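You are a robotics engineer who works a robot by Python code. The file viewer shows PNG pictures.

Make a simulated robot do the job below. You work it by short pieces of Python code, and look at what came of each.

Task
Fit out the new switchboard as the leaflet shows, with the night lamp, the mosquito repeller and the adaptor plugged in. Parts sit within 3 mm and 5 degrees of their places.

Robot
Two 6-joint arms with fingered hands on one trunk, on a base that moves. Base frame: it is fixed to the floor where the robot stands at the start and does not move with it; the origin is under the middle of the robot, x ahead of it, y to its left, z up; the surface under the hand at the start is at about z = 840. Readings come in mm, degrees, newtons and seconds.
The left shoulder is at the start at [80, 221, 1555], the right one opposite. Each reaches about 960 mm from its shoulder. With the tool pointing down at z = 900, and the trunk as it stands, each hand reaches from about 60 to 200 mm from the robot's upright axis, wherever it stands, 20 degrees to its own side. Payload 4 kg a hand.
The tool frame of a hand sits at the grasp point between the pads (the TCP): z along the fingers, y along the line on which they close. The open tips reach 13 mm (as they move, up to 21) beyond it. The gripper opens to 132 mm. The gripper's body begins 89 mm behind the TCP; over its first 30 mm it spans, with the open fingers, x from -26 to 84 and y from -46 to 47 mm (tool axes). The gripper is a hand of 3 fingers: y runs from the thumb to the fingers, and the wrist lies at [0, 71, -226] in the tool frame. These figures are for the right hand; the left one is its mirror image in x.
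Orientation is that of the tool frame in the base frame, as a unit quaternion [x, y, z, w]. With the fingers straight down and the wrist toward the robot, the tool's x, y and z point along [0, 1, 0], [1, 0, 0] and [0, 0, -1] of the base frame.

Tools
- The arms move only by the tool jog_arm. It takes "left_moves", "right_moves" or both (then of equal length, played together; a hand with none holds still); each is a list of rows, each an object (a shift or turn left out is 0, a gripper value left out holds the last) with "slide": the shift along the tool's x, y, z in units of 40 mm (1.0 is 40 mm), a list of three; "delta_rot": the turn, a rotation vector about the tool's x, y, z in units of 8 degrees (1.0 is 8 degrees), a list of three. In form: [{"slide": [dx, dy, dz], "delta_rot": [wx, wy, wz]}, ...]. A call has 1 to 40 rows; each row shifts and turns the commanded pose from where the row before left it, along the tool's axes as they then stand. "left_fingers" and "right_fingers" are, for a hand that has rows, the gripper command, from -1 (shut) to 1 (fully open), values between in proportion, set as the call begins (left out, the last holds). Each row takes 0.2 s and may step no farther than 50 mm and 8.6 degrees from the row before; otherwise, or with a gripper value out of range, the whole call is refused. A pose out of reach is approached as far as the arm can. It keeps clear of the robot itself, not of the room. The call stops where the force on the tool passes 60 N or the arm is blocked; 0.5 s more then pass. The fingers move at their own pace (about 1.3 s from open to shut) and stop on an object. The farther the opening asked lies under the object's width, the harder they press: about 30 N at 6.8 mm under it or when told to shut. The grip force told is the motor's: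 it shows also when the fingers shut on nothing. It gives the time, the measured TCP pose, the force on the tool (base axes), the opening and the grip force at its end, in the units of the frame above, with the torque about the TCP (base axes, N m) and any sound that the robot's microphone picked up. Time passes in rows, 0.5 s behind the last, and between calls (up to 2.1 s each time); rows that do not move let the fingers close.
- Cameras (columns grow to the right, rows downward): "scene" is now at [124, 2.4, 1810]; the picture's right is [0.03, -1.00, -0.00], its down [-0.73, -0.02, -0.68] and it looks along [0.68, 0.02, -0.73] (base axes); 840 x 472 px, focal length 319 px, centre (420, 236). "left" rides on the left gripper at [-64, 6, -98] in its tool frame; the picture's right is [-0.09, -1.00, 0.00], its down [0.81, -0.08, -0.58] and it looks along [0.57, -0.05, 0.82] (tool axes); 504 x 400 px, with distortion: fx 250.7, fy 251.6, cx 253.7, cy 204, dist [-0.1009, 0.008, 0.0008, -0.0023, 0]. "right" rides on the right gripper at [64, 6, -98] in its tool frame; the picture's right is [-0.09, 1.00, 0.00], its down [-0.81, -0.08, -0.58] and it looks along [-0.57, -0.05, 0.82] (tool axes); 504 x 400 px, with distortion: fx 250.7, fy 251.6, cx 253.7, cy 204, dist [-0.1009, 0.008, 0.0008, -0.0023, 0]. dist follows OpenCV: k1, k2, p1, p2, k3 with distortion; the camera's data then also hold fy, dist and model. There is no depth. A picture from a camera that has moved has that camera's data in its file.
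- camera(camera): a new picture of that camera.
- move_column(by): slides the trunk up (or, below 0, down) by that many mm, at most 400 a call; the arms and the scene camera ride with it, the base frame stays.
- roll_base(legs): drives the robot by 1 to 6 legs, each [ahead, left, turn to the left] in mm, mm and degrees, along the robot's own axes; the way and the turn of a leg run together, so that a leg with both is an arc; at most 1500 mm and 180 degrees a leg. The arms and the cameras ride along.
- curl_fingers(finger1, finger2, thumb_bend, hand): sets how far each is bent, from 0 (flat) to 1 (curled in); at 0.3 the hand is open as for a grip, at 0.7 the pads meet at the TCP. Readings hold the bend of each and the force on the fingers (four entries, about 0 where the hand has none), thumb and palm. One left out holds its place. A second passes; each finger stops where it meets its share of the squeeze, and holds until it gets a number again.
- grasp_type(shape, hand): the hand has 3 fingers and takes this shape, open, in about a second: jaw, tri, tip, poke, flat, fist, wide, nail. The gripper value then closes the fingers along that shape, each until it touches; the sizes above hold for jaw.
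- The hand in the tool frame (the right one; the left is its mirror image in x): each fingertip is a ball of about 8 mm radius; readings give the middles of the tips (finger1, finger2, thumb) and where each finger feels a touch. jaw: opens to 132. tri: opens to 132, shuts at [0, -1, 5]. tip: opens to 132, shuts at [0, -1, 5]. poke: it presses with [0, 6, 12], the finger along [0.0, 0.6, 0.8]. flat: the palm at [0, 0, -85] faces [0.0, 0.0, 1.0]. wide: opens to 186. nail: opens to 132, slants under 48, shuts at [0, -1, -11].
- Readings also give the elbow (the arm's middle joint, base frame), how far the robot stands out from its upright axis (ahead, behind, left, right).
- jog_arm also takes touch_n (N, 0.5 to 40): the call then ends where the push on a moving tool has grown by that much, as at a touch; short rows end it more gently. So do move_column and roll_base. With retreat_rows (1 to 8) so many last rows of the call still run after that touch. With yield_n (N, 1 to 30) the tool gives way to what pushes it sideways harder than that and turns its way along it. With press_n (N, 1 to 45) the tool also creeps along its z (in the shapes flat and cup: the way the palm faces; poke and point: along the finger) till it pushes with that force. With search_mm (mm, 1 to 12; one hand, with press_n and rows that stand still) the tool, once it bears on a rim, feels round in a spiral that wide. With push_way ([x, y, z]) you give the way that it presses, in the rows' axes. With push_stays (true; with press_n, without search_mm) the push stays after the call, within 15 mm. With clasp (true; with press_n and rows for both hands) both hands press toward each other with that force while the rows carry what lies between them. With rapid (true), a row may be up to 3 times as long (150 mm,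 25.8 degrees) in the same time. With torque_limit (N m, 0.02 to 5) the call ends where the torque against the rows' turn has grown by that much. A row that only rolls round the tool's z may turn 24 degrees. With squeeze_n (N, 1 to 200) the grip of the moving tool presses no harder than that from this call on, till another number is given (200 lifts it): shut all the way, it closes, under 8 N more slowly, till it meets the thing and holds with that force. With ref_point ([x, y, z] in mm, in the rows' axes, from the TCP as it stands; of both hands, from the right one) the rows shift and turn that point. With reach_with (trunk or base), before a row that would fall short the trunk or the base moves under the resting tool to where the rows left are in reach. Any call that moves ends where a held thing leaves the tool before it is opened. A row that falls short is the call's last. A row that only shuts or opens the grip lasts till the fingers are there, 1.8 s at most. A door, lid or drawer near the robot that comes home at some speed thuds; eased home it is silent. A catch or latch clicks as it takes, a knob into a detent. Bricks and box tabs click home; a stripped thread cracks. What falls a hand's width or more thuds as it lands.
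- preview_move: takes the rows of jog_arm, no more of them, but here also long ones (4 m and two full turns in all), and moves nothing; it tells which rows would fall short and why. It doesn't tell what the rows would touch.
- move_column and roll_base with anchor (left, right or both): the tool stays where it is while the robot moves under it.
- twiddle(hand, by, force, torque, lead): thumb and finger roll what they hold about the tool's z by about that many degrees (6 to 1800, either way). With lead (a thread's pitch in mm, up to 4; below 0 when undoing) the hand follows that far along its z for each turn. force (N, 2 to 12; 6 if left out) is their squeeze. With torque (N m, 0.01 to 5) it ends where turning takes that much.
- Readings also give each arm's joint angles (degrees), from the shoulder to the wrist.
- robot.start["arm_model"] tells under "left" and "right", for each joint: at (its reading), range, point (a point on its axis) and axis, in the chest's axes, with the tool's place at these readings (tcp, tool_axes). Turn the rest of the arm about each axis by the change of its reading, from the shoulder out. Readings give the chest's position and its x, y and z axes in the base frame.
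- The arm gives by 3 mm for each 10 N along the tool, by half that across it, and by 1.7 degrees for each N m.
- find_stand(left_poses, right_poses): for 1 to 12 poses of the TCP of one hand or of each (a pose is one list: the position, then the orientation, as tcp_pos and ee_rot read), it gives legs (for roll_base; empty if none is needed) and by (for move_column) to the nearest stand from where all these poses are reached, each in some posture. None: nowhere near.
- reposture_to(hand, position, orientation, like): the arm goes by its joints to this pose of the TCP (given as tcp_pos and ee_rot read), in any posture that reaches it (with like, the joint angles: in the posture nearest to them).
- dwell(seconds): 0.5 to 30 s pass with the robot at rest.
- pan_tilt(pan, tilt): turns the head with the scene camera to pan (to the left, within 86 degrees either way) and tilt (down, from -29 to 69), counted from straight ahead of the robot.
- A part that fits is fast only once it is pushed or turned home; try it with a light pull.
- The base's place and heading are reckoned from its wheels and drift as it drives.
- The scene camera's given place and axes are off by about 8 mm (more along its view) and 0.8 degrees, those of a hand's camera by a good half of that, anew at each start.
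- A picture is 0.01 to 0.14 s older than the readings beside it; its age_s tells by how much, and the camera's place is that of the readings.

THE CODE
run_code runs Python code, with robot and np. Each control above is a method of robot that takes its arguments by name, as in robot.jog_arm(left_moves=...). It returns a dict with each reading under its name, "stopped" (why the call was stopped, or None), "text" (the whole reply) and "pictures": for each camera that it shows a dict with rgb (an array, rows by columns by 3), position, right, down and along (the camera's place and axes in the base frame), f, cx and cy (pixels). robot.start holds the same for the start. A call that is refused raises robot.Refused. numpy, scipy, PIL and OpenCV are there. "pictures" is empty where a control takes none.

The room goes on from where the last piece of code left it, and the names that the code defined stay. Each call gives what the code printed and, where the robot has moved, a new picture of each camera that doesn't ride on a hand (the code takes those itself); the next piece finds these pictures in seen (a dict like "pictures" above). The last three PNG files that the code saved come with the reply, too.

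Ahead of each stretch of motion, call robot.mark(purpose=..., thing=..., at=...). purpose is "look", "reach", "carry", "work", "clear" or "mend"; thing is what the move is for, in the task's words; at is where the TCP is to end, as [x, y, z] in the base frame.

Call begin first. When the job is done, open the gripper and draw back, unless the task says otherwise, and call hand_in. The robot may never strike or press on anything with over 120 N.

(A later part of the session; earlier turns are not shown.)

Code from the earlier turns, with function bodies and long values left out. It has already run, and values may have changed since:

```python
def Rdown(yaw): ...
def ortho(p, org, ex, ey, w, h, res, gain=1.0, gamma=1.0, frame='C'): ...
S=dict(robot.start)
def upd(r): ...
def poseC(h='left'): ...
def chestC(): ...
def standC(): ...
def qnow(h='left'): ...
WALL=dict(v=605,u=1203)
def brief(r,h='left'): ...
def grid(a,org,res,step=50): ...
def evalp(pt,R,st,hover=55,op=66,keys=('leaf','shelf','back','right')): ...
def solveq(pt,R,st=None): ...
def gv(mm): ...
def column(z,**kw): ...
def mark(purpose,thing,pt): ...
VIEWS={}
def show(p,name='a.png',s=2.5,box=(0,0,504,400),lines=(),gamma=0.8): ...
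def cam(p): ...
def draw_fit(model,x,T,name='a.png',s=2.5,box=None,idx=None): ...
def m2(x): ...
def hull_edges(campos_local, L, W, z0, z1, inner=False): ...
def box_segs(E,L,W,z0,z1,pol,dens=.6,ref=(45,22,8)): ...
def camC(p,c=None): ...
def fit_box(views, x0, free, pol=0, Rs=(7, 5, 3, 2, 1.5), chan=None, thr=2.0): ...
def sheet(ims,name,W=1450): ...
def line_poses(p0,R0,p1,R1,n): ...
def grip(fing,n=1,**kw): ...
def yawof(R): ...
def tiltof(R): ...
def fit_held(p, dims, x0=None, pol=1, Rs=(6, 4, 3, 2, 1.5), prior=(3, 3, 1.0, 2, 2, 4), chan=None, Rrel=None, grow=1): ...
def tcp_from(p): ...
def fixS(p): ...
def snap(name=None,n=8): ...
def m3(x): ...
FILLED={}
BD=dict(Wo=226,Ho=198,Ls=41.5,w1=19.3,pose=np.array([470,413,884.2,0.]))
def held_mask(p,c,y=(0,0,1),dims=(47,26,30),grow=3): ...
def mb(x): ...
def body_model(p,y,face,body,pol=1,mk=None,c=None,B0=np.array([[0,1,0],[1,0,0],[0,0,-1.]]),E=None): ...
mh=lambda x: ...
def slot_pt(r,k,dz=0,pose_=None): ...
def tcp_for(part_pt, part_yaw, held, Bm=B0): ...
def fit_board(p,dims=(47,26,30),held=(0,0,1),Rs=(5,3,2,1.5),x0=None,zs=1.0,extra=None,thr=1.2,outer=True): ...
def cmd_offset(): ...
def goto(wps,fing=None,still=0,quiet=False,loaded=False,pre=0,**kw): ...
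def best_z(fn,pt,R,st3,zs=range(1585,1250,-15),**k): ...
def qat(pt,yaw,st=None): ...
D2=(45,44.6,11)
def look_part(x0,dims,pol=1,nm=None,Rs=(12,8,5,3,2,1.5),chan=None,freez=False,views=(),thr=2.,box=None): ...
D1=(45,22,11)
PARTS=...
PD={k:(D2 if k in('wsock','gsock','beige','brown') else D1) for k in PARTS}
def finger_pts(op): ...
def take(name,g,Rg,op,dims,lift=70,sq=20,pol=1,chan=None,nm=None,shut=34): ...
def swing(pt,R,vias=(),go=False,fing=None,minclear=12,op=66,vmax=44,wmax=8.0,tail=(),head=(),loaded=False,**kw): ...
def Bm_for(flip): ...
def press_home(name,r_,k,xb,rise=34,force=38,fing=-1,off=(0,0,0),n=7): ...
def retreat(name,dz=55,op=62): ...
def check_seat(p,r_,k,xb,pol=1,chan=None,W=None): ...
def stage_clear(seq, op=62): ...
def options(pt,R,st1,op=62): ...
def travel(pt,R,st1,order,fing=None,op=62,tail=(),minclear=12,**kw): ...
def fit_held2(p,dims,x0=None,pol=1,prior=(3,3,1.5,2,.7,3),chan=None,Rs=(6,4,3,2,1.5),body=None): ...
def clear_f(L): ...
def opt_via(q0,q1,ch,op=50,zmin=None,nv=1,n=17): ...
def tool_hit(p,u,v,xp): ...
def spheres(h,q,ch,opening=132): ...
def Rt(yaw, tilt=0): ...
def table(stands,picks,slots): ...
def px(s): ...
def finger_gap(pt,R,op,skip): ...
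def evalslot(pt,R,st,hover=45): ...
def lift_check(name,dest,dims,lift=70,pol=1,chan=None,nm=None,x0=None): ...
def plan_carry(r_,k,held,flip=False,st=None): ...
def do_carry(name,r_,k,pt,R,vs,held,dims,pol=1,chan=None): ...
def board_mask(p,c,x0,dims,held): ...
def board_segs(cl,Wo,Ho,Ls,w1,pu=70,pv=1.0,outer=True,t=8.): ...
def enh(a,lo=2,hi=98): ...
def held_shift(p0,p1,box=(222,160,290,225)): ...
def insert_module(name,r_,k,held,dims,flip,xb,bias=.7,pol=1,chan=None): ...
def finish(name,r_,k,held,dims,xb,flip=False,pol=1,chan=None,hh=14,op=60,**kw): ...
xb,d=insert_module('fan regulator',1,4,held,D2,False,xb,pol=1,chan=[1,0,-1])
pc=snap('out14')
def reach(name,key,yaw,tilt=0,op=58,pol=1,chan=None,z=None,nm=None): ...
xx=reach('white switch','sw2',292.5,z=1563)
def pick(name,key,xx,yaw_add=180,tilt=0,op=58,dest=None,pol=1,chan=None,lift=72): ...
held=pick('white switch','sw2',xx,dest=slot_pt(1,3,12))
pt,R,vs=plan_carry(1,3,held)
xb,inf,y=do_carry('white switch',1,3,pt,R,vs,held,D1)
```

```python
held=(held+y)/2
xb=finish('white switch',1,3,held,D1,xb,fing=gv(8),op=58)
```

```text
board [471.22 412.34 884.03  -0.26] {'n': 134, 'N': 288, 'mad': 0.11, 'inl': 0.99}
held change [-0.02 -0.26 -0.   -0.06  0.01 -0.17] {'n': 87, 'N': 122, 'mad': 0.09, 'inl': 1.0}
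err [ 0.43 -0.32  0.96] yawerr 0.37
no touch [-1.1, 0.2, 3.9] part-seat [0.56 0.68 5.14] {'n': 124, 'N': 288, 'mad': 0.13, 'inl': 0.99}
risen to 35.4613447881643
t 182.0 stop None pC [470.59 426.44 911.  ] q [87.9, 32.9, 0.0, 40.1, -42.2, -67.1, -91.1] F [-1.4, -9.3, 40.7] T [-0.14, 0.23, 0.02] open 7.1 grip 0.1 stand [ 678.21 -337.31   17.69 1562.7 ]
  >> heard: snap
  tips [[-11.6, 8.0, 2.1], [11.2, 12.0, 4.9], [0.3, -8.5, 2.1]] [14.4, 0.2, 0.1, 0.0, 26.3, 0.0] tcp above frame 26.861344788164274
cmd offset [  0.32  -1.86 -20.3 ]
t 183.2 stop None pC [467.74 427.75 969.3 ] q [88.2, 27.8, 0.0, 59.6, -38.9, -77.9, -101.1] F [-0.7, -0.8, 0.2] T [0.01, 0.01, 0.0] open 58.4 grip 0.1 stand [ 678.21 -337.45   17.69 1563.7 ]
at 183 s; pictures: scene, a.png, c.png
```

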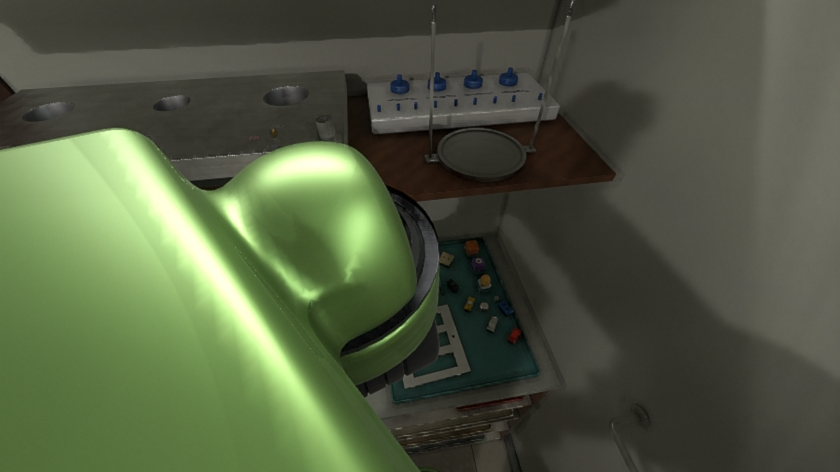

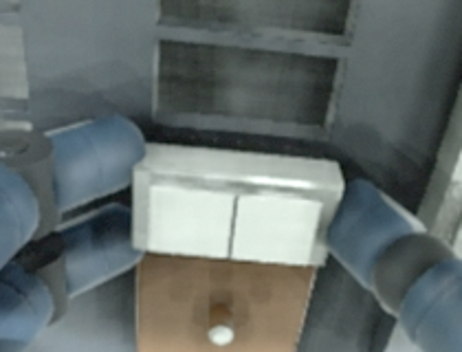

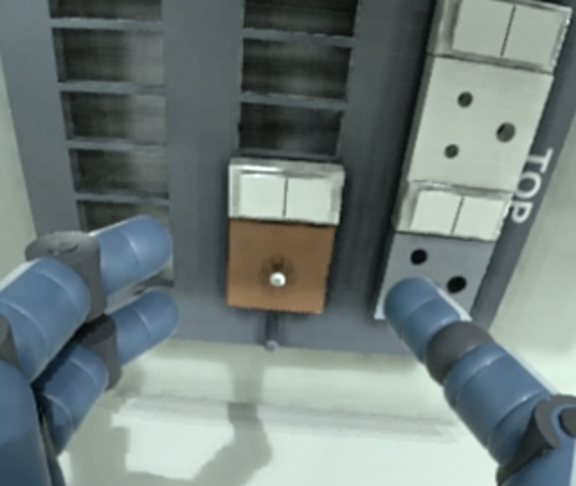

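```python
st=np.r_[standC()[:3],1584]
print(evalp((*PARTS['sw3'][:2],874),Rdown(231.6),st,op=58),evalslot(slot_pt(1,2,12),Rdown(0),st),evalslot(slot_pt(1,1,12),Rdown(0),st))
print('red',[evalp((*PARTS['red'][:2],874),Rt(220.7,t),st,op=58) for t in(0,5,10)])
xx=reach('white switch','sw3',231.6,z=1584)
held=pick('white switch','sw3',xx,dest=slot_pt(1,2,12))
pt,R,vs=plan_carry(1,2,held)
xb,inf,y=do_carry('white switch',1,2,pt,R,vs,held,D1)
```

```text
((79, 'right'), [20, 5, 0, 72, -14, -39, -158]) ((32, 'leaf'), [88, 29, 0, 41, -43, -65, -89]) ((21, 'leaf'), [89, 24, 0, 50, -42, -67, -92])
red [((16, 'right'), [12, 7, 0, 69, -12, -38, -162]), None, None]
t 184.1 stop None pC [468.99 427.14 988.5 ] q [88.1, 27.7, 0.0, 59.7, -38.9, -78.0, -101.1] F [-0.1, 0.8, 0.4] T [-0.01, -0.01, 0.01] open 58.1 grip 0.1 stand [ 678.15 -337.24   17.69 1584.1 ]
({'leaf': (57, 2), 'shelf': (88, 1), 'counter': (69, 6), 'back': (107, 3), 'right': (89, 6)}, 927, 11)
t 189.1 stop None pC [1041.93  195.1   922.6 ] q [20.0, 2.4, 0.0, 83.4, -12.6, -47.6, -160.7] F [0.2, -0.3, 0.2] T [0.01, -0.01, 0.0] open 58.1 grip 0.0 stand [ 678.15 -337.24   17.69 1584.3 ]
part [1039.91  192.78  873.72   51.74] [0.09 0.07 0.24 0.18] {'n': 92, 'N': 92, 'mad': 0.18, 'inl': 0.98}
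gap [(15.2, 'blue'), (25.9, 'knob')]
at [-1.24  1.42  2.1 ]
open 42.4 [8.7, 9.3, 0.1, 0.0, 18.2, 0.1]
held [ 1.58 -0.13  3.51  0.36  0.48 -0.75] [0.12 0.1  0.17 0.32 0.18 0.21] {'n': 113, 'N': 159, 'mad': 0.09, 'inl': 0.99} open 42.3
({'leaf': (43, 2), 'shelf': (109, 1), 'counter': (83, 6), 'back': (131, 3), 'right': (87, 6)}, 942, 10)
18 [[1034, 191, 953], [959, 270, 948], [872, 333, 944], [777, 378, 942], [674, 405, 943], [566, 413, 947]] every row is in reach
({'leaf': (43, 2), 'shelf': (109, 1), 'counter': (83, 6), 'back': (131, 3), 'right': (87, 6)}, 942, 10)
t 196.7 stop None pC [469.97 401.06 933.6 ] q [88.8, 25.2, 0.0, 54.4, -40.1, -71.2, -97.3] F [0.3, -0.7, 0.5] T [-0.01, -0.01, 0.0] open 42.3 grip 19.7 stand [ 678.15 -337.24   17.69 1584.2 ]
board [466.25 413.96 884.53   0.14] [0.17 0.1  0.06 0.03] {'n': 157, 'N': 298, 'mad': 0.11, 'inl': 1.0}
held [ 2.08 -0.44  3.88  0.29  0.54 -0.79] {'n': 87, 'N': 122, 'mad': 0.1, 'inl': 1.0}
at 197 s; pictures: scene, a.png, b.png
```

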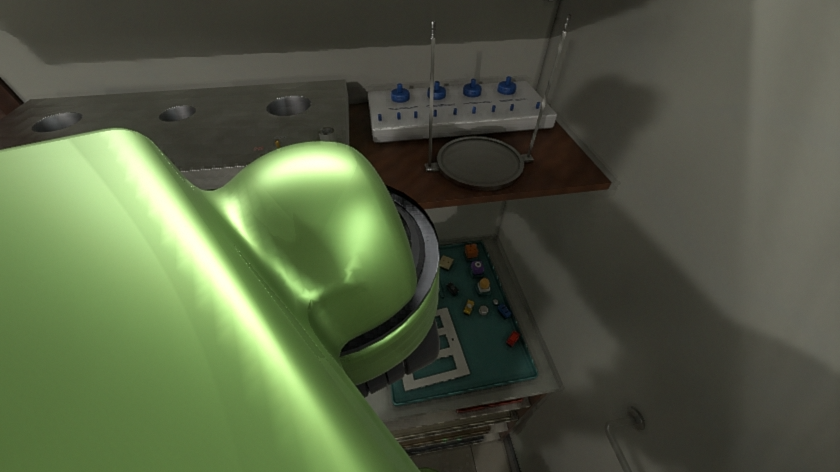

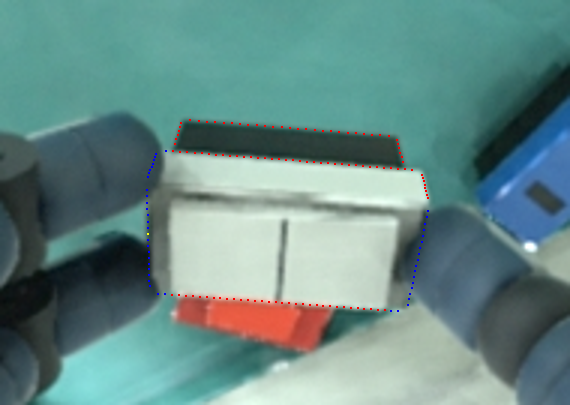

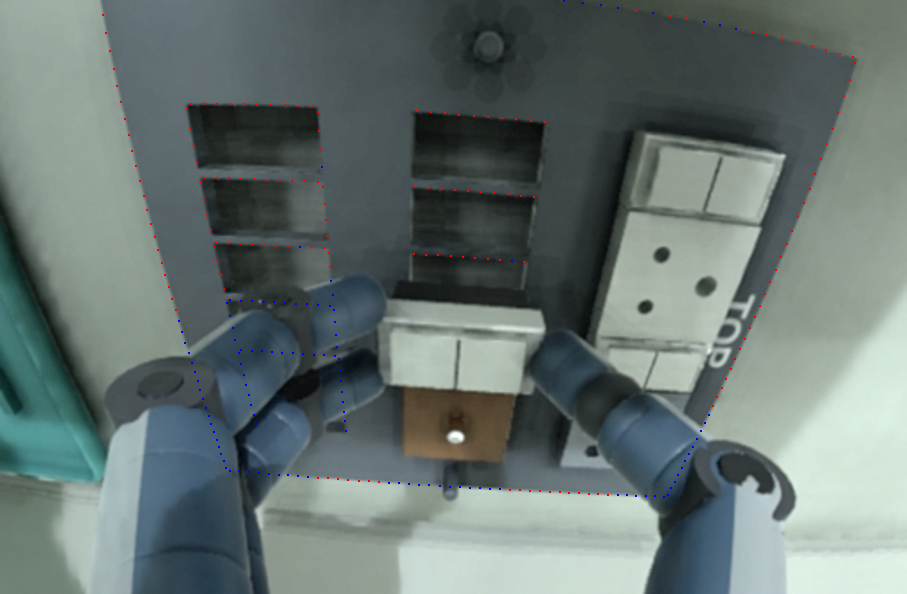

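```python
held=(held+y)/2
xb=finish('white switch',1,2,held,D1,xb,fing=gv(8),op=58)
xb_,sd,inf,_=fit_board(VIEWS['out12'],dims=None,x0=xb);print(xb_,inf)
```

```text
board [466.5  413.26 884.35   0.09] {'n': 147, 'N': 298, 'mad': 0.11, 'inl': 1.0}
held change [ 0.1  -0.34  0.11 -0.01 -0.04 -0.42] {'n': 89, 'N': 122, 'mad': 0.11, 'inl': 0.99}
err [0.86 0.44 0.58] yawerr 0.18
no touch [-0.3, 0.1, 2.6] part-seat [0.27 1.03 5.26] {'n': 138, 'N': 298, 'mad': 0.09, 'inl': 1.0}
risen to 34.03137894757526
t 205.7 stop None pC [468.8  401.88 910.  ] q [88.9, 28.6, 0.0, 44.0, -42.0, -65.9, -91.3] F [-3.2, -8.3, 39.3] T [-0.19, -0.21, -0.02] open 20.3 grip 30.4 stand [ 678.15 -337.24   17.69 1582.5 ]
  >> heard: snap
  tips [[-12.3, 18.9, 5.0], [12.1, 19.6, 6.0], [-0.3, -16.5, 2.5]] [18.0, 25.9, 0.0, 0.0, 32.3, 0.0] tcp above frame 23.93137894757524
cmd offset [  0.28  -0.6  -17.2 ]
t 206.9 stop None pC [469.74 404.39 964.3 ] q [88.7, 24.1, 0.0, 61.3, -39.4, -76.1, -100.0] F [-0.2, -0.4, -0.6] T [-0.01, 0.03, 0.01] open 57.8 grip 0.2 stand [ 678.21 -337.45   17.69 1584.2 ]
[465.95 414.04 884.33   0.01] {'n': 168, 'N': 288, 'mad': 0.11, 'inl': 1.0}
at 207 s; pictures: scene, a.png, c.png
```

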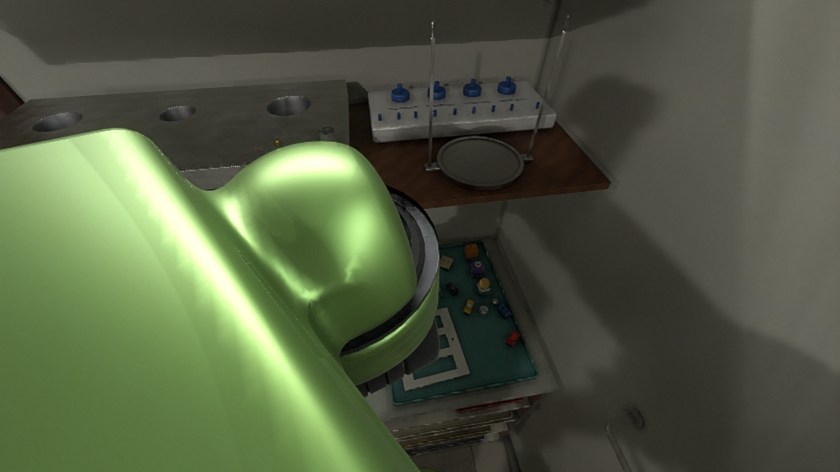

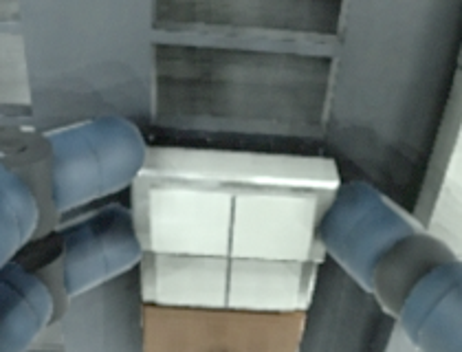

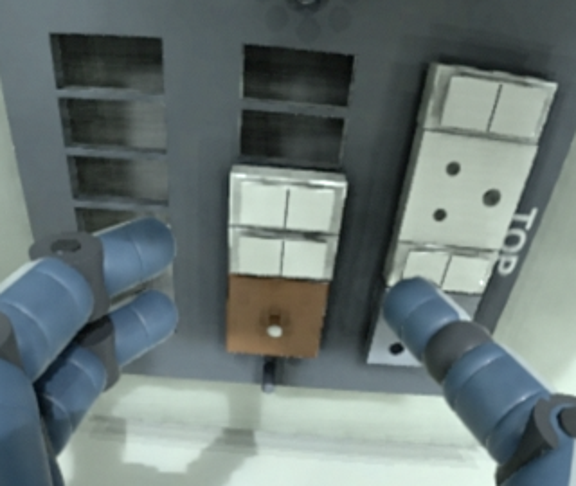

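```python
BD['pose']=np.array([466.3,413.7,884.4,.05])
xx=reach('black module','black',297.5,pol=0)
print(evalslot(slot_pt(1,1,12),Rdown(0),standC()))
pc=VIEWS['Hblack'];show(pc,'b.png',7,(200,110,310,200),gamma=.5)
for k,pol in(('green',0),('yellow',0),('beige',0)):
    u,v,a=PARTS[k];x_,sd,inf,dbg=fit_box([pc],(u,v,873.3,a,*PD[k]),[0,1,3],pol,Rs=(6,4,3,2,1.5));print(k,PARTS[k],x_[[0,1,3]],inf)
```

```text
({'leaf': (48, 2), 'shelf': (110, 1), 'counter': (69, 6), 'back': (116, 4), 'right': (140, 3)}, 927, 18)
t 210.6 stop None pC [949.53 358.94 924.4 ] q [36.0, 19.7, 0.0, 60.9, -39.1, -66.4, -104.1] F [-0.2, 0.2, 0.0] T [0.01, -0.02, 0.03] open 57.6 grip 0.1 stand [ 678.15 -337.24   17.69 1584.1 ]
part [949.32 362.2  870.83 116.78] [0.11 0.07 0.26 0.22] {'n': 76, 'N': 92, 'mad': 0.15, 'inl': 0.97}
((21, 'leaf'), [89, 24, 0, 49, -42, -67, -92])
green (869, 347.5, 120) [868.27 349.38 122.04] {'n': 59, 'N': 92, 'mad': 0.15, 'inl': 0.97}
yellow (np.float64(984.2141007892559), np.float64(277.9030787607583), np.float64(56.07724890742183)) [985.4  279.08  53.9 ] {'n': 68, 'N': 92, 'mad': 0.14, 'inl': 0.96}
beige (np.float64(954.9820093181256), np.float64(476.93879054416664), np.float64(52.69894598210729)) [953.11 481.45  52.39] {'n': 26, 'N': 118, 'mad': 0.08, 'inl': 0.88}
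at 211 s; pictures: scene, a.png, b.png
```

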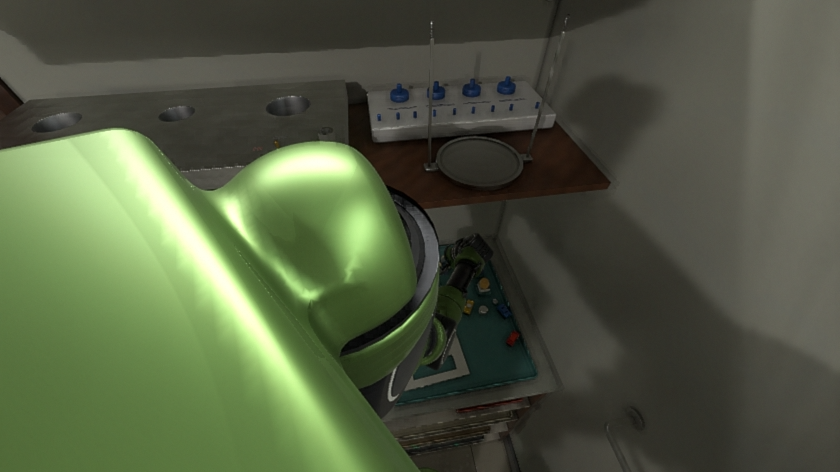

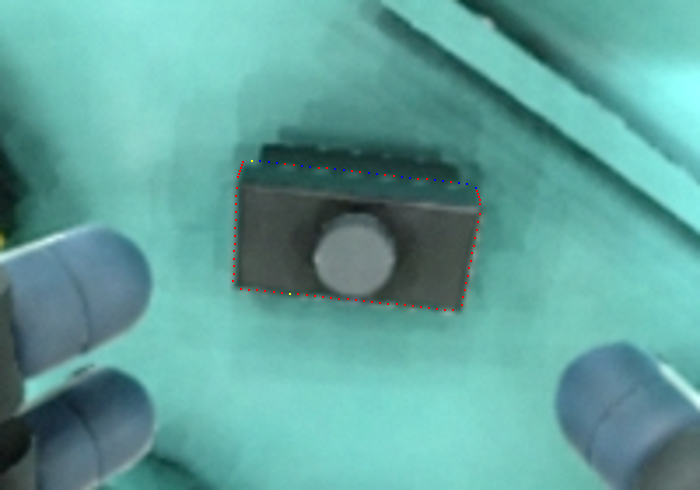

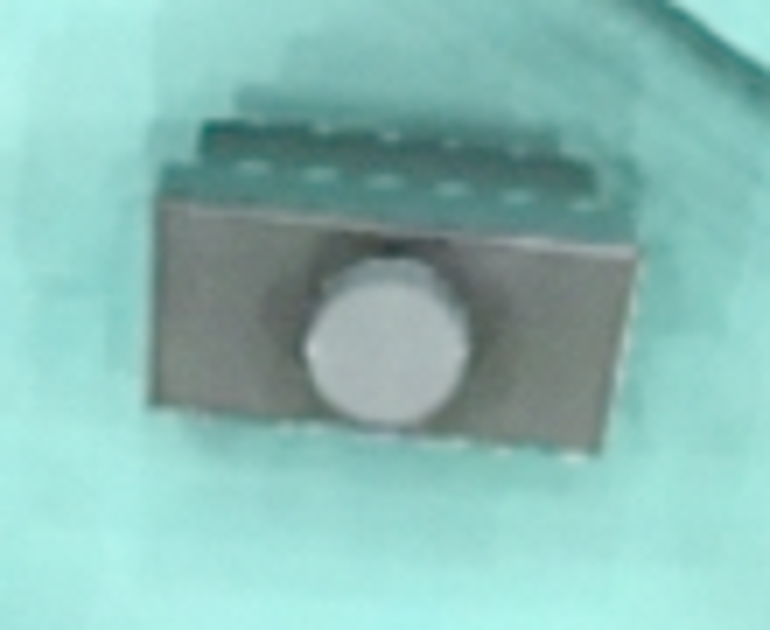

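```python
DK=(44.5,21.6,11);PD['black']=DK
xx,sd,inf,dbg=fit_box([pc],(*xx[:4],*DK),[0,1,2,3],0,Rs=(3,2,1.5));print(xx,inf)
held=pick('black module','black',xx,dest=slot_pt(1,1,12),pol=0)
pt,R,vs=plan_carry(1,1,held)
xb,inf,y=do_carry('black module',1,1,pt,R,vs,held,DK,pol=0)
print(held_shift(VIEWS['Gblack'],VIEWS['hov'],(225,180,290,212)))
show(VIEWS['hov'],'c.png',5,(180,130,330,235),gamma=.5)
```

```text
[948.66 361.78 872.66 116.84  44.5   21.6   11.  ] {'n': 71, 'N': 88, 'mad': 0.16, 'inl': 0.99}
gap [(15.4, 'yellow'), (43.9, 'beige')]
at [ 2.84  1.6  -0.71]
open 36.5 [14.5, 3.1, 0.0, 0.0, 16.2, 0.0]
Traceback (most recent call last):
  File "code84", line 4, in <module>
    held=pick('black module','black',xx,dest=slot_pt(1,1,12),pol=0)
  File "code79", line 8, in pick
    r=upd(robot.jog_arm(left_moves=[dict(slide=[0,0,0])],left_fingers=gv(34),squeeze_n=20));print('open',S['left_opening'],S['left_finger forces']);assert S['left_opening']>37
                                                                                                                                                           ^^^^^^^^^^^^^^^^^^^^
AssertionError
at 213 s; pictures: scene
```

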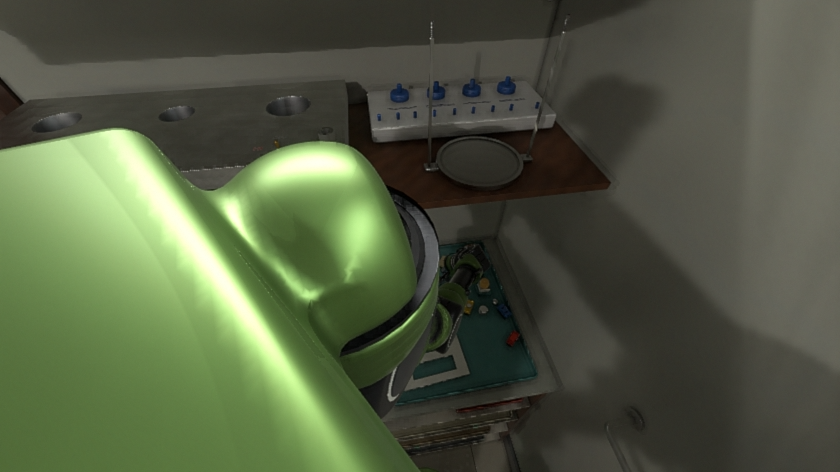

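```python
pc=snap('Gb0');print(S['left_fingertips'],S['left_finger forces'],S['left_wrist_force'])
y,sd,inf,dbg=fit_held2(pc,DK,[-2,0,0,0,0,0],pol=0,prior=(3,3,1.5,3,3,10),Rs=(10,6,4,3,2,1.5));print(y,sd,inf)
draw_fit(*dbg,'a.png',s=5,box=(160,125,350,240))
```

```text
[[-12.2, 30.5, 5.2], [11.8, 16.9, 3.1], [0.2, -24.4, 2.4]] [14.5, 3.1, 0.0, 0.0, 16.2, 0.0] [-0.1, 0.7, -0.2]
[-2.19  4.49 -0.24  7.47 -5.82  2.3 ] [0.11 0.1  0.18 0.52 0.32 0.35] {'n': 78, 'N': 157, 'mad': 0.11, 'inl': 0.94}
at 213 s; pictures: a.png
```

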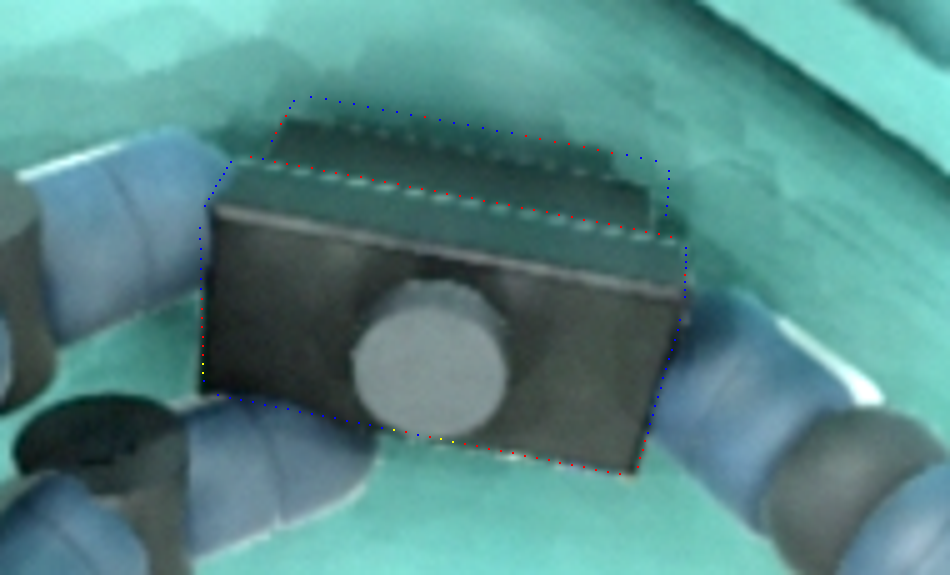

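```python
def centre_and_close(name,key,xx,yaw_add=180,tilt=0,pol=1,chan=None,Rs=(5,3,2,1.5),shut=34,dz=.8):
    for it in range(3):
        pc=snap('low',n=5)
        x_,sd,inf,dbg=fit_box([pc],(*xx[:4],*PD[key]),[0,1,2,3],pol,Rs=Rs,chan=chan);xx=x_[:4]
        Rg=Rt(xx[3]+yaw_add,tilt);g=np.array([xx[0],xx[1],xx[2]+dz]);g[:2]-=(Rg@[0,0,4.5])[:2]
        p,R=poseC();e=Rg.T@(p-g);ye=(yawof(R)-yawof(Rg)+180)%360-180;print('low',xx,inf,'err tool',e,round(ye,1))
        assert inf['inl']>.8
        if abs(e[0])<1.3 and abs(e[1])<2.6 and abs(e[2])<1.7 and abs(ye)<2: break
        goto([(g,Rg,1)],quiet=True)
    r=upd(robot.jog_arm(left_moves=[dict(slide=[0,0,0])],left_fingers=gv(shut),squeeze_n=20));print('open',S['left_opening'],S['left_finger forces'],S['left_fingertips'])
    assert S['left_opening']>shut+3.5 and abs(S['left_fingertips'][0][1]-S['left_fingertips'][1][1])<3
def pick(name,key,xx,yaw_add=180,tilt=0,op=58,dest=None,pol=1,chan=None,lift=72):
    Rg=Rt(xx[3]+yaw_add,tilt);g=np.array([xx[0],xx[1],(xx[2]+873.3)/2+.8]);g[:2]-=(Rg@[0,0,4.5])[:2]
    PARTS[key]=tuple(xx[[0,1,3]]);fg=finger_gap(g,Rg,op,key);print('gap',fg);assert fg[0][0]>1.5
    mark('reach',name,g)
    goto([(g-Rg[:,2]*24,Rg,1),(g-Rg[:,2]*11,Rg,1),(g-Rg[:,2]*3,Rg,1),(g,Rg,1)],fing=gv(op),quiet=True)
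    centre_and_close(name,key,xx,yaw_add,tilt,pol,chan)
    held,_=lift_check(name,dest,PD[key],pol=pol,chan=chan,nm='G'+key,lift=lift,x0=[.7,-.3,0,0,-tilt,0]);del PARTS[key];return held
mark('mend','black module',poseC()[0])
r=upd(robot.jog_arm(left_moves=[dict(slide=[0,0,0])],left_fingers=gv(60)));brief(r)
pc=snap('low');x_,sd,inf,dbg=fit_box([pc],(950.5,358.5,872.7,114,*DK),[0,1,2,3],0,Rs=(10,7,5,3,2,1.5));print(x_,inf)
draw_fit(*dbg,'a.png',s=4,box=(150,125,360,240))
```

```text
t 214.7 stop None pC [950.47 361.17 873.8 ] q [35.9, 24.6, 0.0, 44.4, -43.1, -57.2, -96.5] F [-0.3, 0.7, -0.6] T [-0.01, 0.01, 0.0] open 59.7 grip 0.1 stand [ 678.15 -337.24   17.69 1584.1 ]
[952.31 359.7  872.33 107.05  44.5   21.6   11.  ] {'n': 81, 'N': 88, 'mad': 0.15, 'inl': 0.98}
at 215 s; pictures: scene, a.png
```

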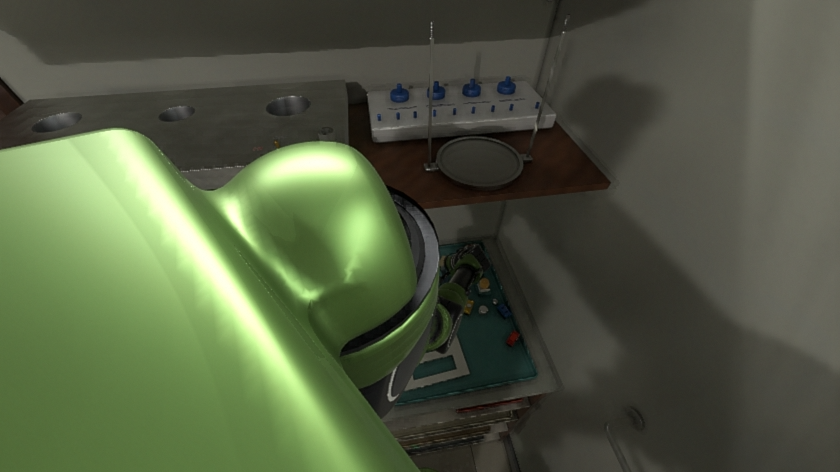

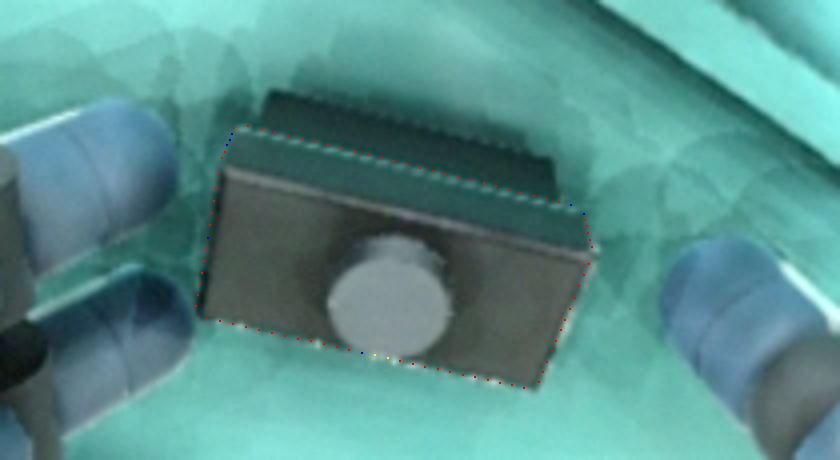

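```python
def centre_and_close(name,key,xx,yaw_add=180,tilt=0,pol=1,chan=None,Rs=(5,3,2,1.5),shut=34,dz=.8):
    for it in range(3):
        pc=snap('low',n=5)
        x_,sd,inf,dbg=fit_box([pc],(*xx[:4],*PD[key]),[0,1,2,3],pol,Rs=Rs,chan=chan);xx=x_[:4]
        Rg=Rt(xx[3]+yaw_add,tilt);g=np.array([xx[0],xx[1],xx[2]+dz]);g[:2]-=(Rg@[.7,0,4.5])[:2]
        p,R=poseC();e=Rg.T@(p-g);ye=(yawof(R)-yawof(Rg)+180)%360-180;print('low',xx,inf,'err tool',e,round(ye,1))
        assert inf['inl']>.8
        if abs(e[0])<1.3 and abs(e[1])<2.6 and abs(e[2])<1.7 and abs(ye)<2: break
        goto([(g,Rg,1+int(abs(ye)//6))],quiet=True)
    r=upd(robot.jog_arm(left_moves=[dict(slide=[0,0,0])],left_fingers=gv(shut),squeeze_n=20));print('open',S['left_opening'],S['left_finger forces'],S['left_fingertips'])
    assert S['left_opening']>shut+3.5 and abs(S['left_fingertips'][0][1]-S['left_fingertips'][1][1])<3
def pick(name,key,xx,yaw_add=180,tilt=0,op=58,dest=None,pol=1,chan=None,lift=72):
    Rg=Rt(xx[3]+yaw_add,tilt);g=np.array([xx[0],xx[1],(xx[2]+873.3)/2+.8]);g[:2]-=(Rg@[.7,0,4.5])[:2]
    PARTS[key]=tuple(xx[[0,1,3]]);fg=finger_gap(g,Rg,op,key);print('gap',fg);assert fg[0][0]>1.5
    mark('reach',name,g)
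    goto([(g-Rg[:,2]*24,Rg,1),(g-Rg[:,2]*11,Rg,1),(g-Rg[:,2]*3,Rg,1),(g,Rg,1)],fing=gv(op),quiet=True)
    centre_and_close(name,key,xx,yaw_add,tilt,pol,chan)
    held,_=lift_check(name,dest,PD[key],pol=pol,chan=chan,nm='G'+key,lift=lift,x0=[.7,-.3,0,0,-tilt,0]);del PARTS[key];return held
centre_and_close('black module','black',x_,pol=0)
held,_=lift_check('black module',slot_pt(1,1,12),DK,pol=0,nm='Gblack');del PARTS['black']
pt,R,vs=plan_carry(1,1,held)
xb,inf,y=do_carry('black module',1,1,pt,R,vs,held,DK,pol=0)
print(held_shift(VIEWS['Gblack'],VIEWS['hov'],(225,180,290,212)))
show(VIEWS['hov'],'c.png',5,(180,130,330,235),gamma=.5)
```

```text
low [952.28 359.7  872.37 107.04] {'n': 81, 'N': 88, 'mad': 0.15, 'inl': 0.98} err tool [ 1.03 -3.75 -0.19] 9.7
low [950.88 359.06 872.81 106.87] {'n': 76, 'N': 88, 'mad': 0.13, 'inl': 0.99} err tool [-1.01  1.4  -0.33] 0.2
open 41.1 [9.5, 10.1, 0.0, 0.0, 19.6, 0.1] [[-12.2, 28.6, 5.2], [12.0, 28.4, 5.1], [-0.2, -26.8, 1.8]]
held [ 1.79  0.05 -0.05  0.43  0.36 -0.8 ] [0.14 0.1  0.18 0.32 0.21 0.24] {'n': 103, 'N': 157, 'mad': 0.11, 'inl': 0.94} open 40.9
({'leaf': (39, 2), 'shelf': (131, 1), 'counter': (84, 6), 'back': (124, 6), 'right': (144, 3)}, 942, 17)
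13 [[947, 353, 944], [868, 387, 943], [787, 409, 942], [703, 418, 942], [620, 416, 944], [538, 402, 946]] every row is in reach
({'leaf': (39, 2), 'shelf': (131, 1), 'counter': (84, 6), 'back': (124, 6), 'right': (144, 3)}, 942, 17)
t 221.4 stop None pC [468.24 378.34 930.7 ] q [89.7, 21.2, 0.0, 59.9, -39.8, -72.1, -99.0] F [0.4, 0.5, 0.0] T [-0.01, 0.0, 0.01] open 40.9 grip 19.7 stand [ 678.15 -337.24   17.69 1583.4 ]
board [468.16 413.79 885.19   0.01] [0.18 0.09 0.07 0.03] {'n': 156, 'N': 288, 'mad': 0.13, 'inl': 1.0}
held [ 2.2   0.47  0.03  0.44  0.32 -1.03] {'n': 57, 'N': 120, 'mad': 0.13, 'inl': 0.98}
(array([1., 1.]), 0.69)
at 221 s; pictures: scene, a.png, b.png, c.png
```

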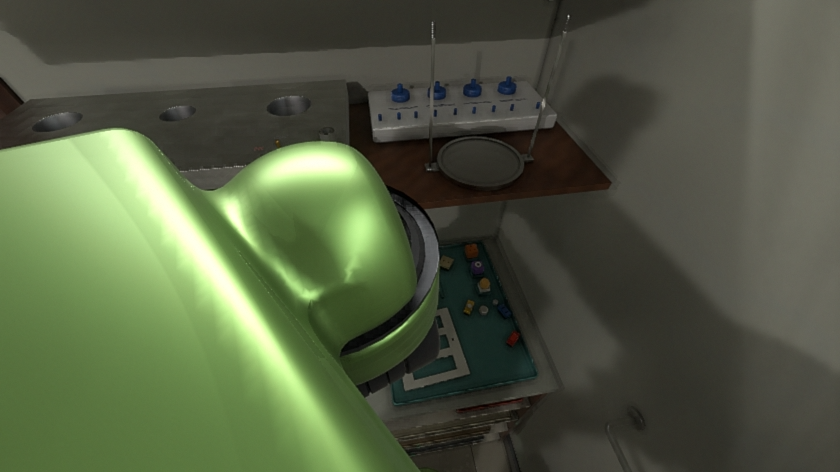

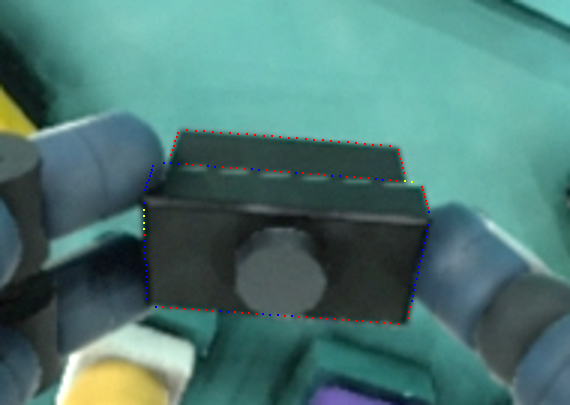

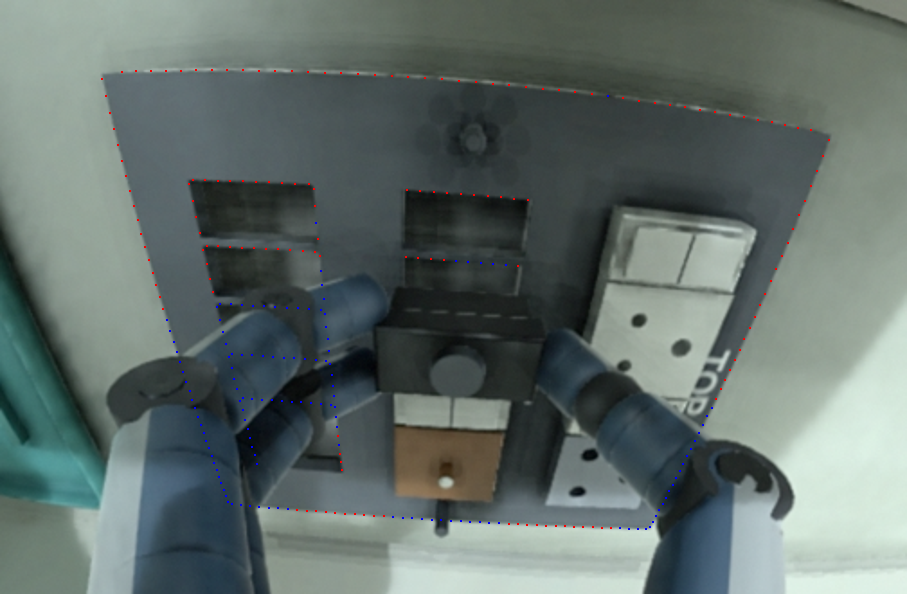

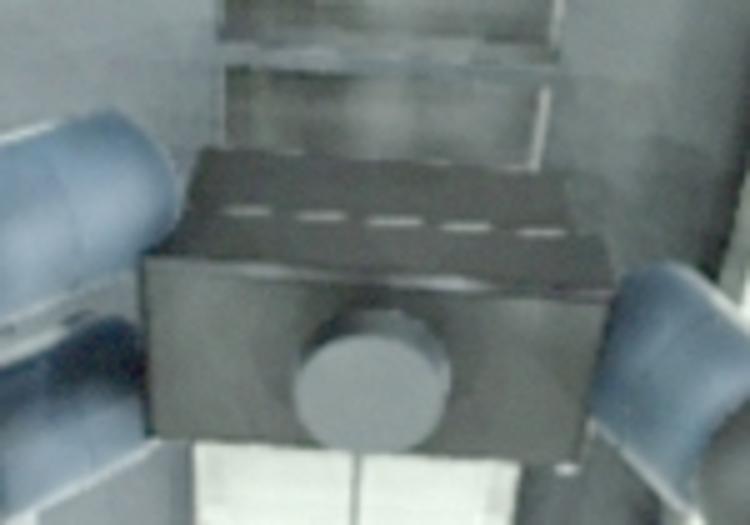

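```python
y2,sd,inf,dbg=fit_held2(VIEWS['hov'],DK,held,pol=0,prior=(2,2,.5,.5,.3,2),Rs=(3,2,1.5));print(y2,inf)
held=(y+y2)/2
def press_home(name,r_,k,xb,rise=34,force=38,fing=-1,off=(0,0,0),n=6,rel=53):
    sp=slot_pt(r_,k,0,xb);p,R=poseC();R=Rdown(xb[3]+90*np.round(yawof(R)/90))
    mark('work',name,sp+[0,0,25])
    goto([(p,None,1),(p+[0,0,8],None,1),(sp+R@off+[0,0,rise+3],R,1)],fing=gv(rel),loaded=np.linalg.norm(S['left_wrist_force'])>3,quiet=True)
    z=poseC()[0][2]-sp[2];assert z>rise-1
    upd(robot.jog_arm(left_moves=[dict(slide=[0,0,2/40])],left_fingers=fing,squeeze_n=200))
    r=upd(robot.jog_arm(left_moves=[dict(slide=[0,0,0])]*n,press_n=force));brief(r)
    print('  tips',S['left_fingertips'],S['left_finger forces'],'tcp above frame',round(poseC()[0][2]-sp[2],1))
    return 'snap' in r['text'] or 'click' in r['text']
xb=finish('black module',1,1,held,DK,xb,pol=0,fing=gv(20),op=58,hh=16)
```

```text
[ 2.24  0.33  0.13  1.23  0.61 -1.54] {'n': 73, 'N': 157, 'mad': 0.17, 'inl': 0.99}
board [466.65 412.87 883.89   0.06] {'n': 147, 'N': 288, 'mad': 0.14, 'inl': 1.0}
held change [ 0.01 -0.16  0.02 -0.07 -0.01 -0.04] {'n': 52, 'N': 120, 'mad': 0.1, 'inl': 1.0}
err [ 1.   -0.14  0.96] yawerr 0.26
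no touch [1.9, -2.0, 4.1] part-seat [-0.37  0.22  5.1 ] {'n': 140, 'N': 288, 'mad': 0.14, 'inl': 0.99}
t 228.3 stop None pC [468.05 380.75 910.4 ] q [89.8, 23.4, 0.0, 52.2, -41.1, -67.4, -93.8] F [-2.0, -10.2, 34.7] T [-0.16, -0.34, -0.16] open 20.6 grip 0.0 stand [ 678.28 -337.39   17.69 1584.2 ]
  >> heard: snap
  tips [[-12.7, 16.0, 5.1], [11.2, 16.8, 2.8], [0.2, -18.1, 3.8]] [5.6, 23.7, 0.0, 0.0, 6.1, 0.0] tcp above frame 26.6
cmd offset [ -0.4    0.36 -16.53]
t 229.5 stop None pC [469.07 381.56 965.5 ] q [89.3, 20.0, 0.0, 67.5, -39.4, -77.5, -101.3] F [0.2, 0.9, -1.0] T [0.02, 0.01, -0.01] open 58.7 grip 0.1 stand [ 678.21 -337.31   17.69 1584.7 ]
at 229 s; pictures: scene, a.png, c.png
```

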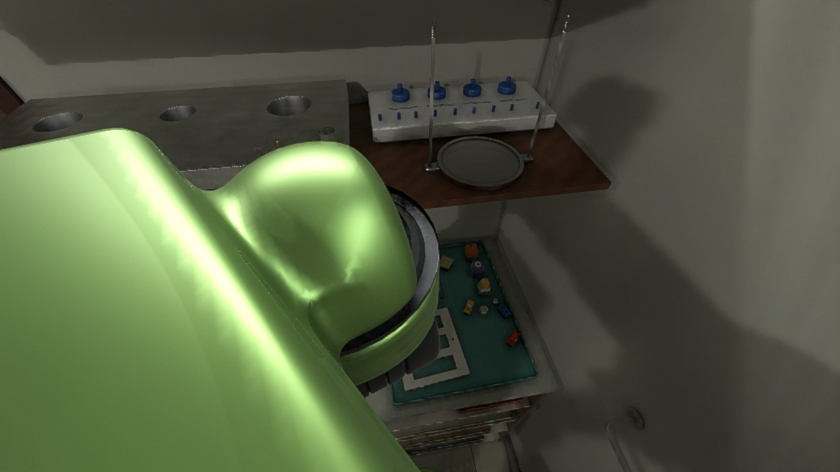

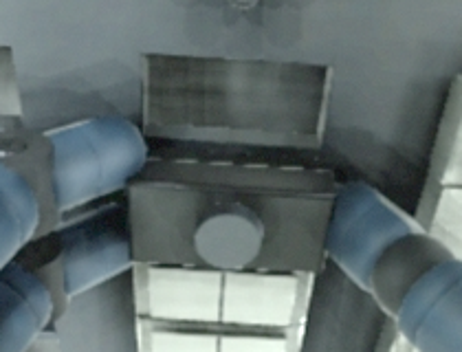

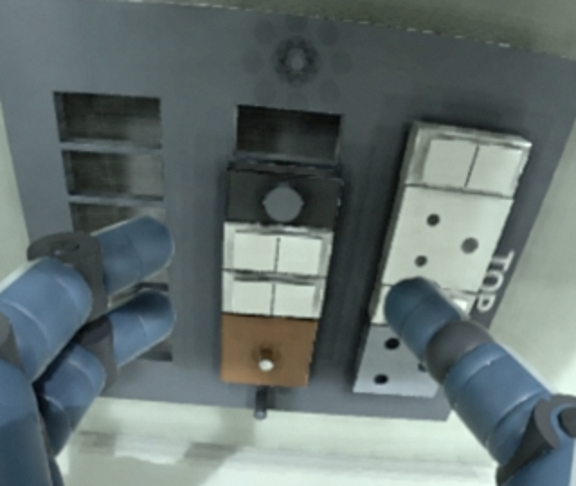

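```python
org=(1060,330,841)
a=grid(ortho(cam(VIEWS['H2']),org,(1,0,0),(0,-1,0),160,360,0.5,3,.8),org,.5,20)
b=grid(ortho(cam(VIEWS['Hsw3']),org,(1,0,0),(0,-1,0),160,360,0.5,3,.8),org,.5,20)
org=(1020,640,841)
c_=grid(ortho(cam(VIEWS['Gblack']),org,(1,0,0),(0,-1,0),200,360,0.5,3,.8),org,.5,20)
sheet([a,b,c_],'a.png');show(VIEWS['Hblack'],'b.png',3,(130,220,504,400))
```

```text
at 229 s; pictures: a.png, b.png
```

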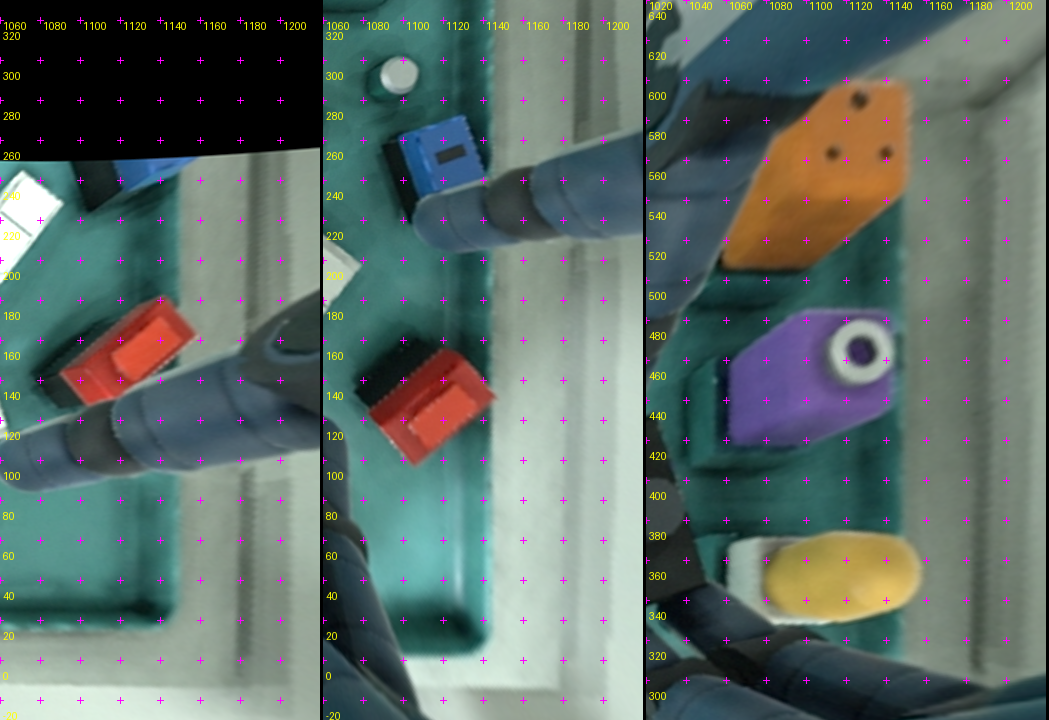

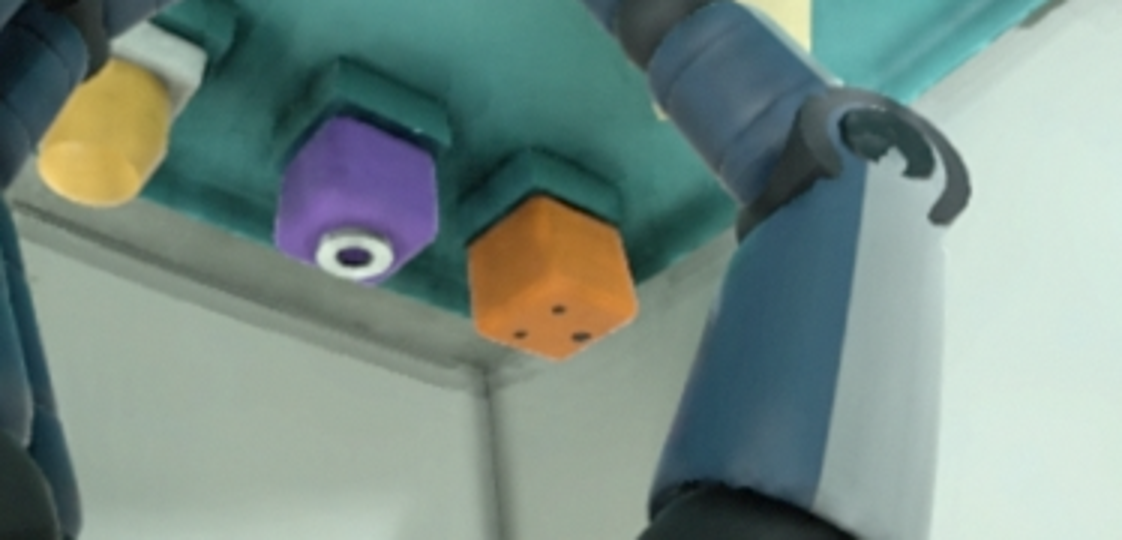

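```python
WALL.update(u=1180)
RED=[1,-.5,-.5]
xx=reach('red indicator','red',220.7,pol=1,chan=RED,op=57)
show(VIEWS['Hred'],'b.png',2,(100,60,420,300))
```

```text
({'leaf': (44, 2), 'shelf': (132, 0), 'counter': (68, 6), 'back': (142, 6), 'right': (39, 6)}, 927, 7)
t 233.9 stop None pC [1097.39  144.92  925.7 ] q [11.5, 4.6, 0.0, 81.7, -10.4, -47.2, -164.2] F [-1.5, 0.4, 1.0] T [0.03, 0.01, 0.0] open 57.2 grip 0.0 stand [ 678.15 -337.24   17.69 1583.8 ]
part [1095.1   143.01  872.69   40.59] [0.09 0.1  0.29 0.21] {'n': 92, 'N': 92, 'mad': 0.3, 'inl': 0.98}
at 234 s; pictures: scene, a.png, b.png
```

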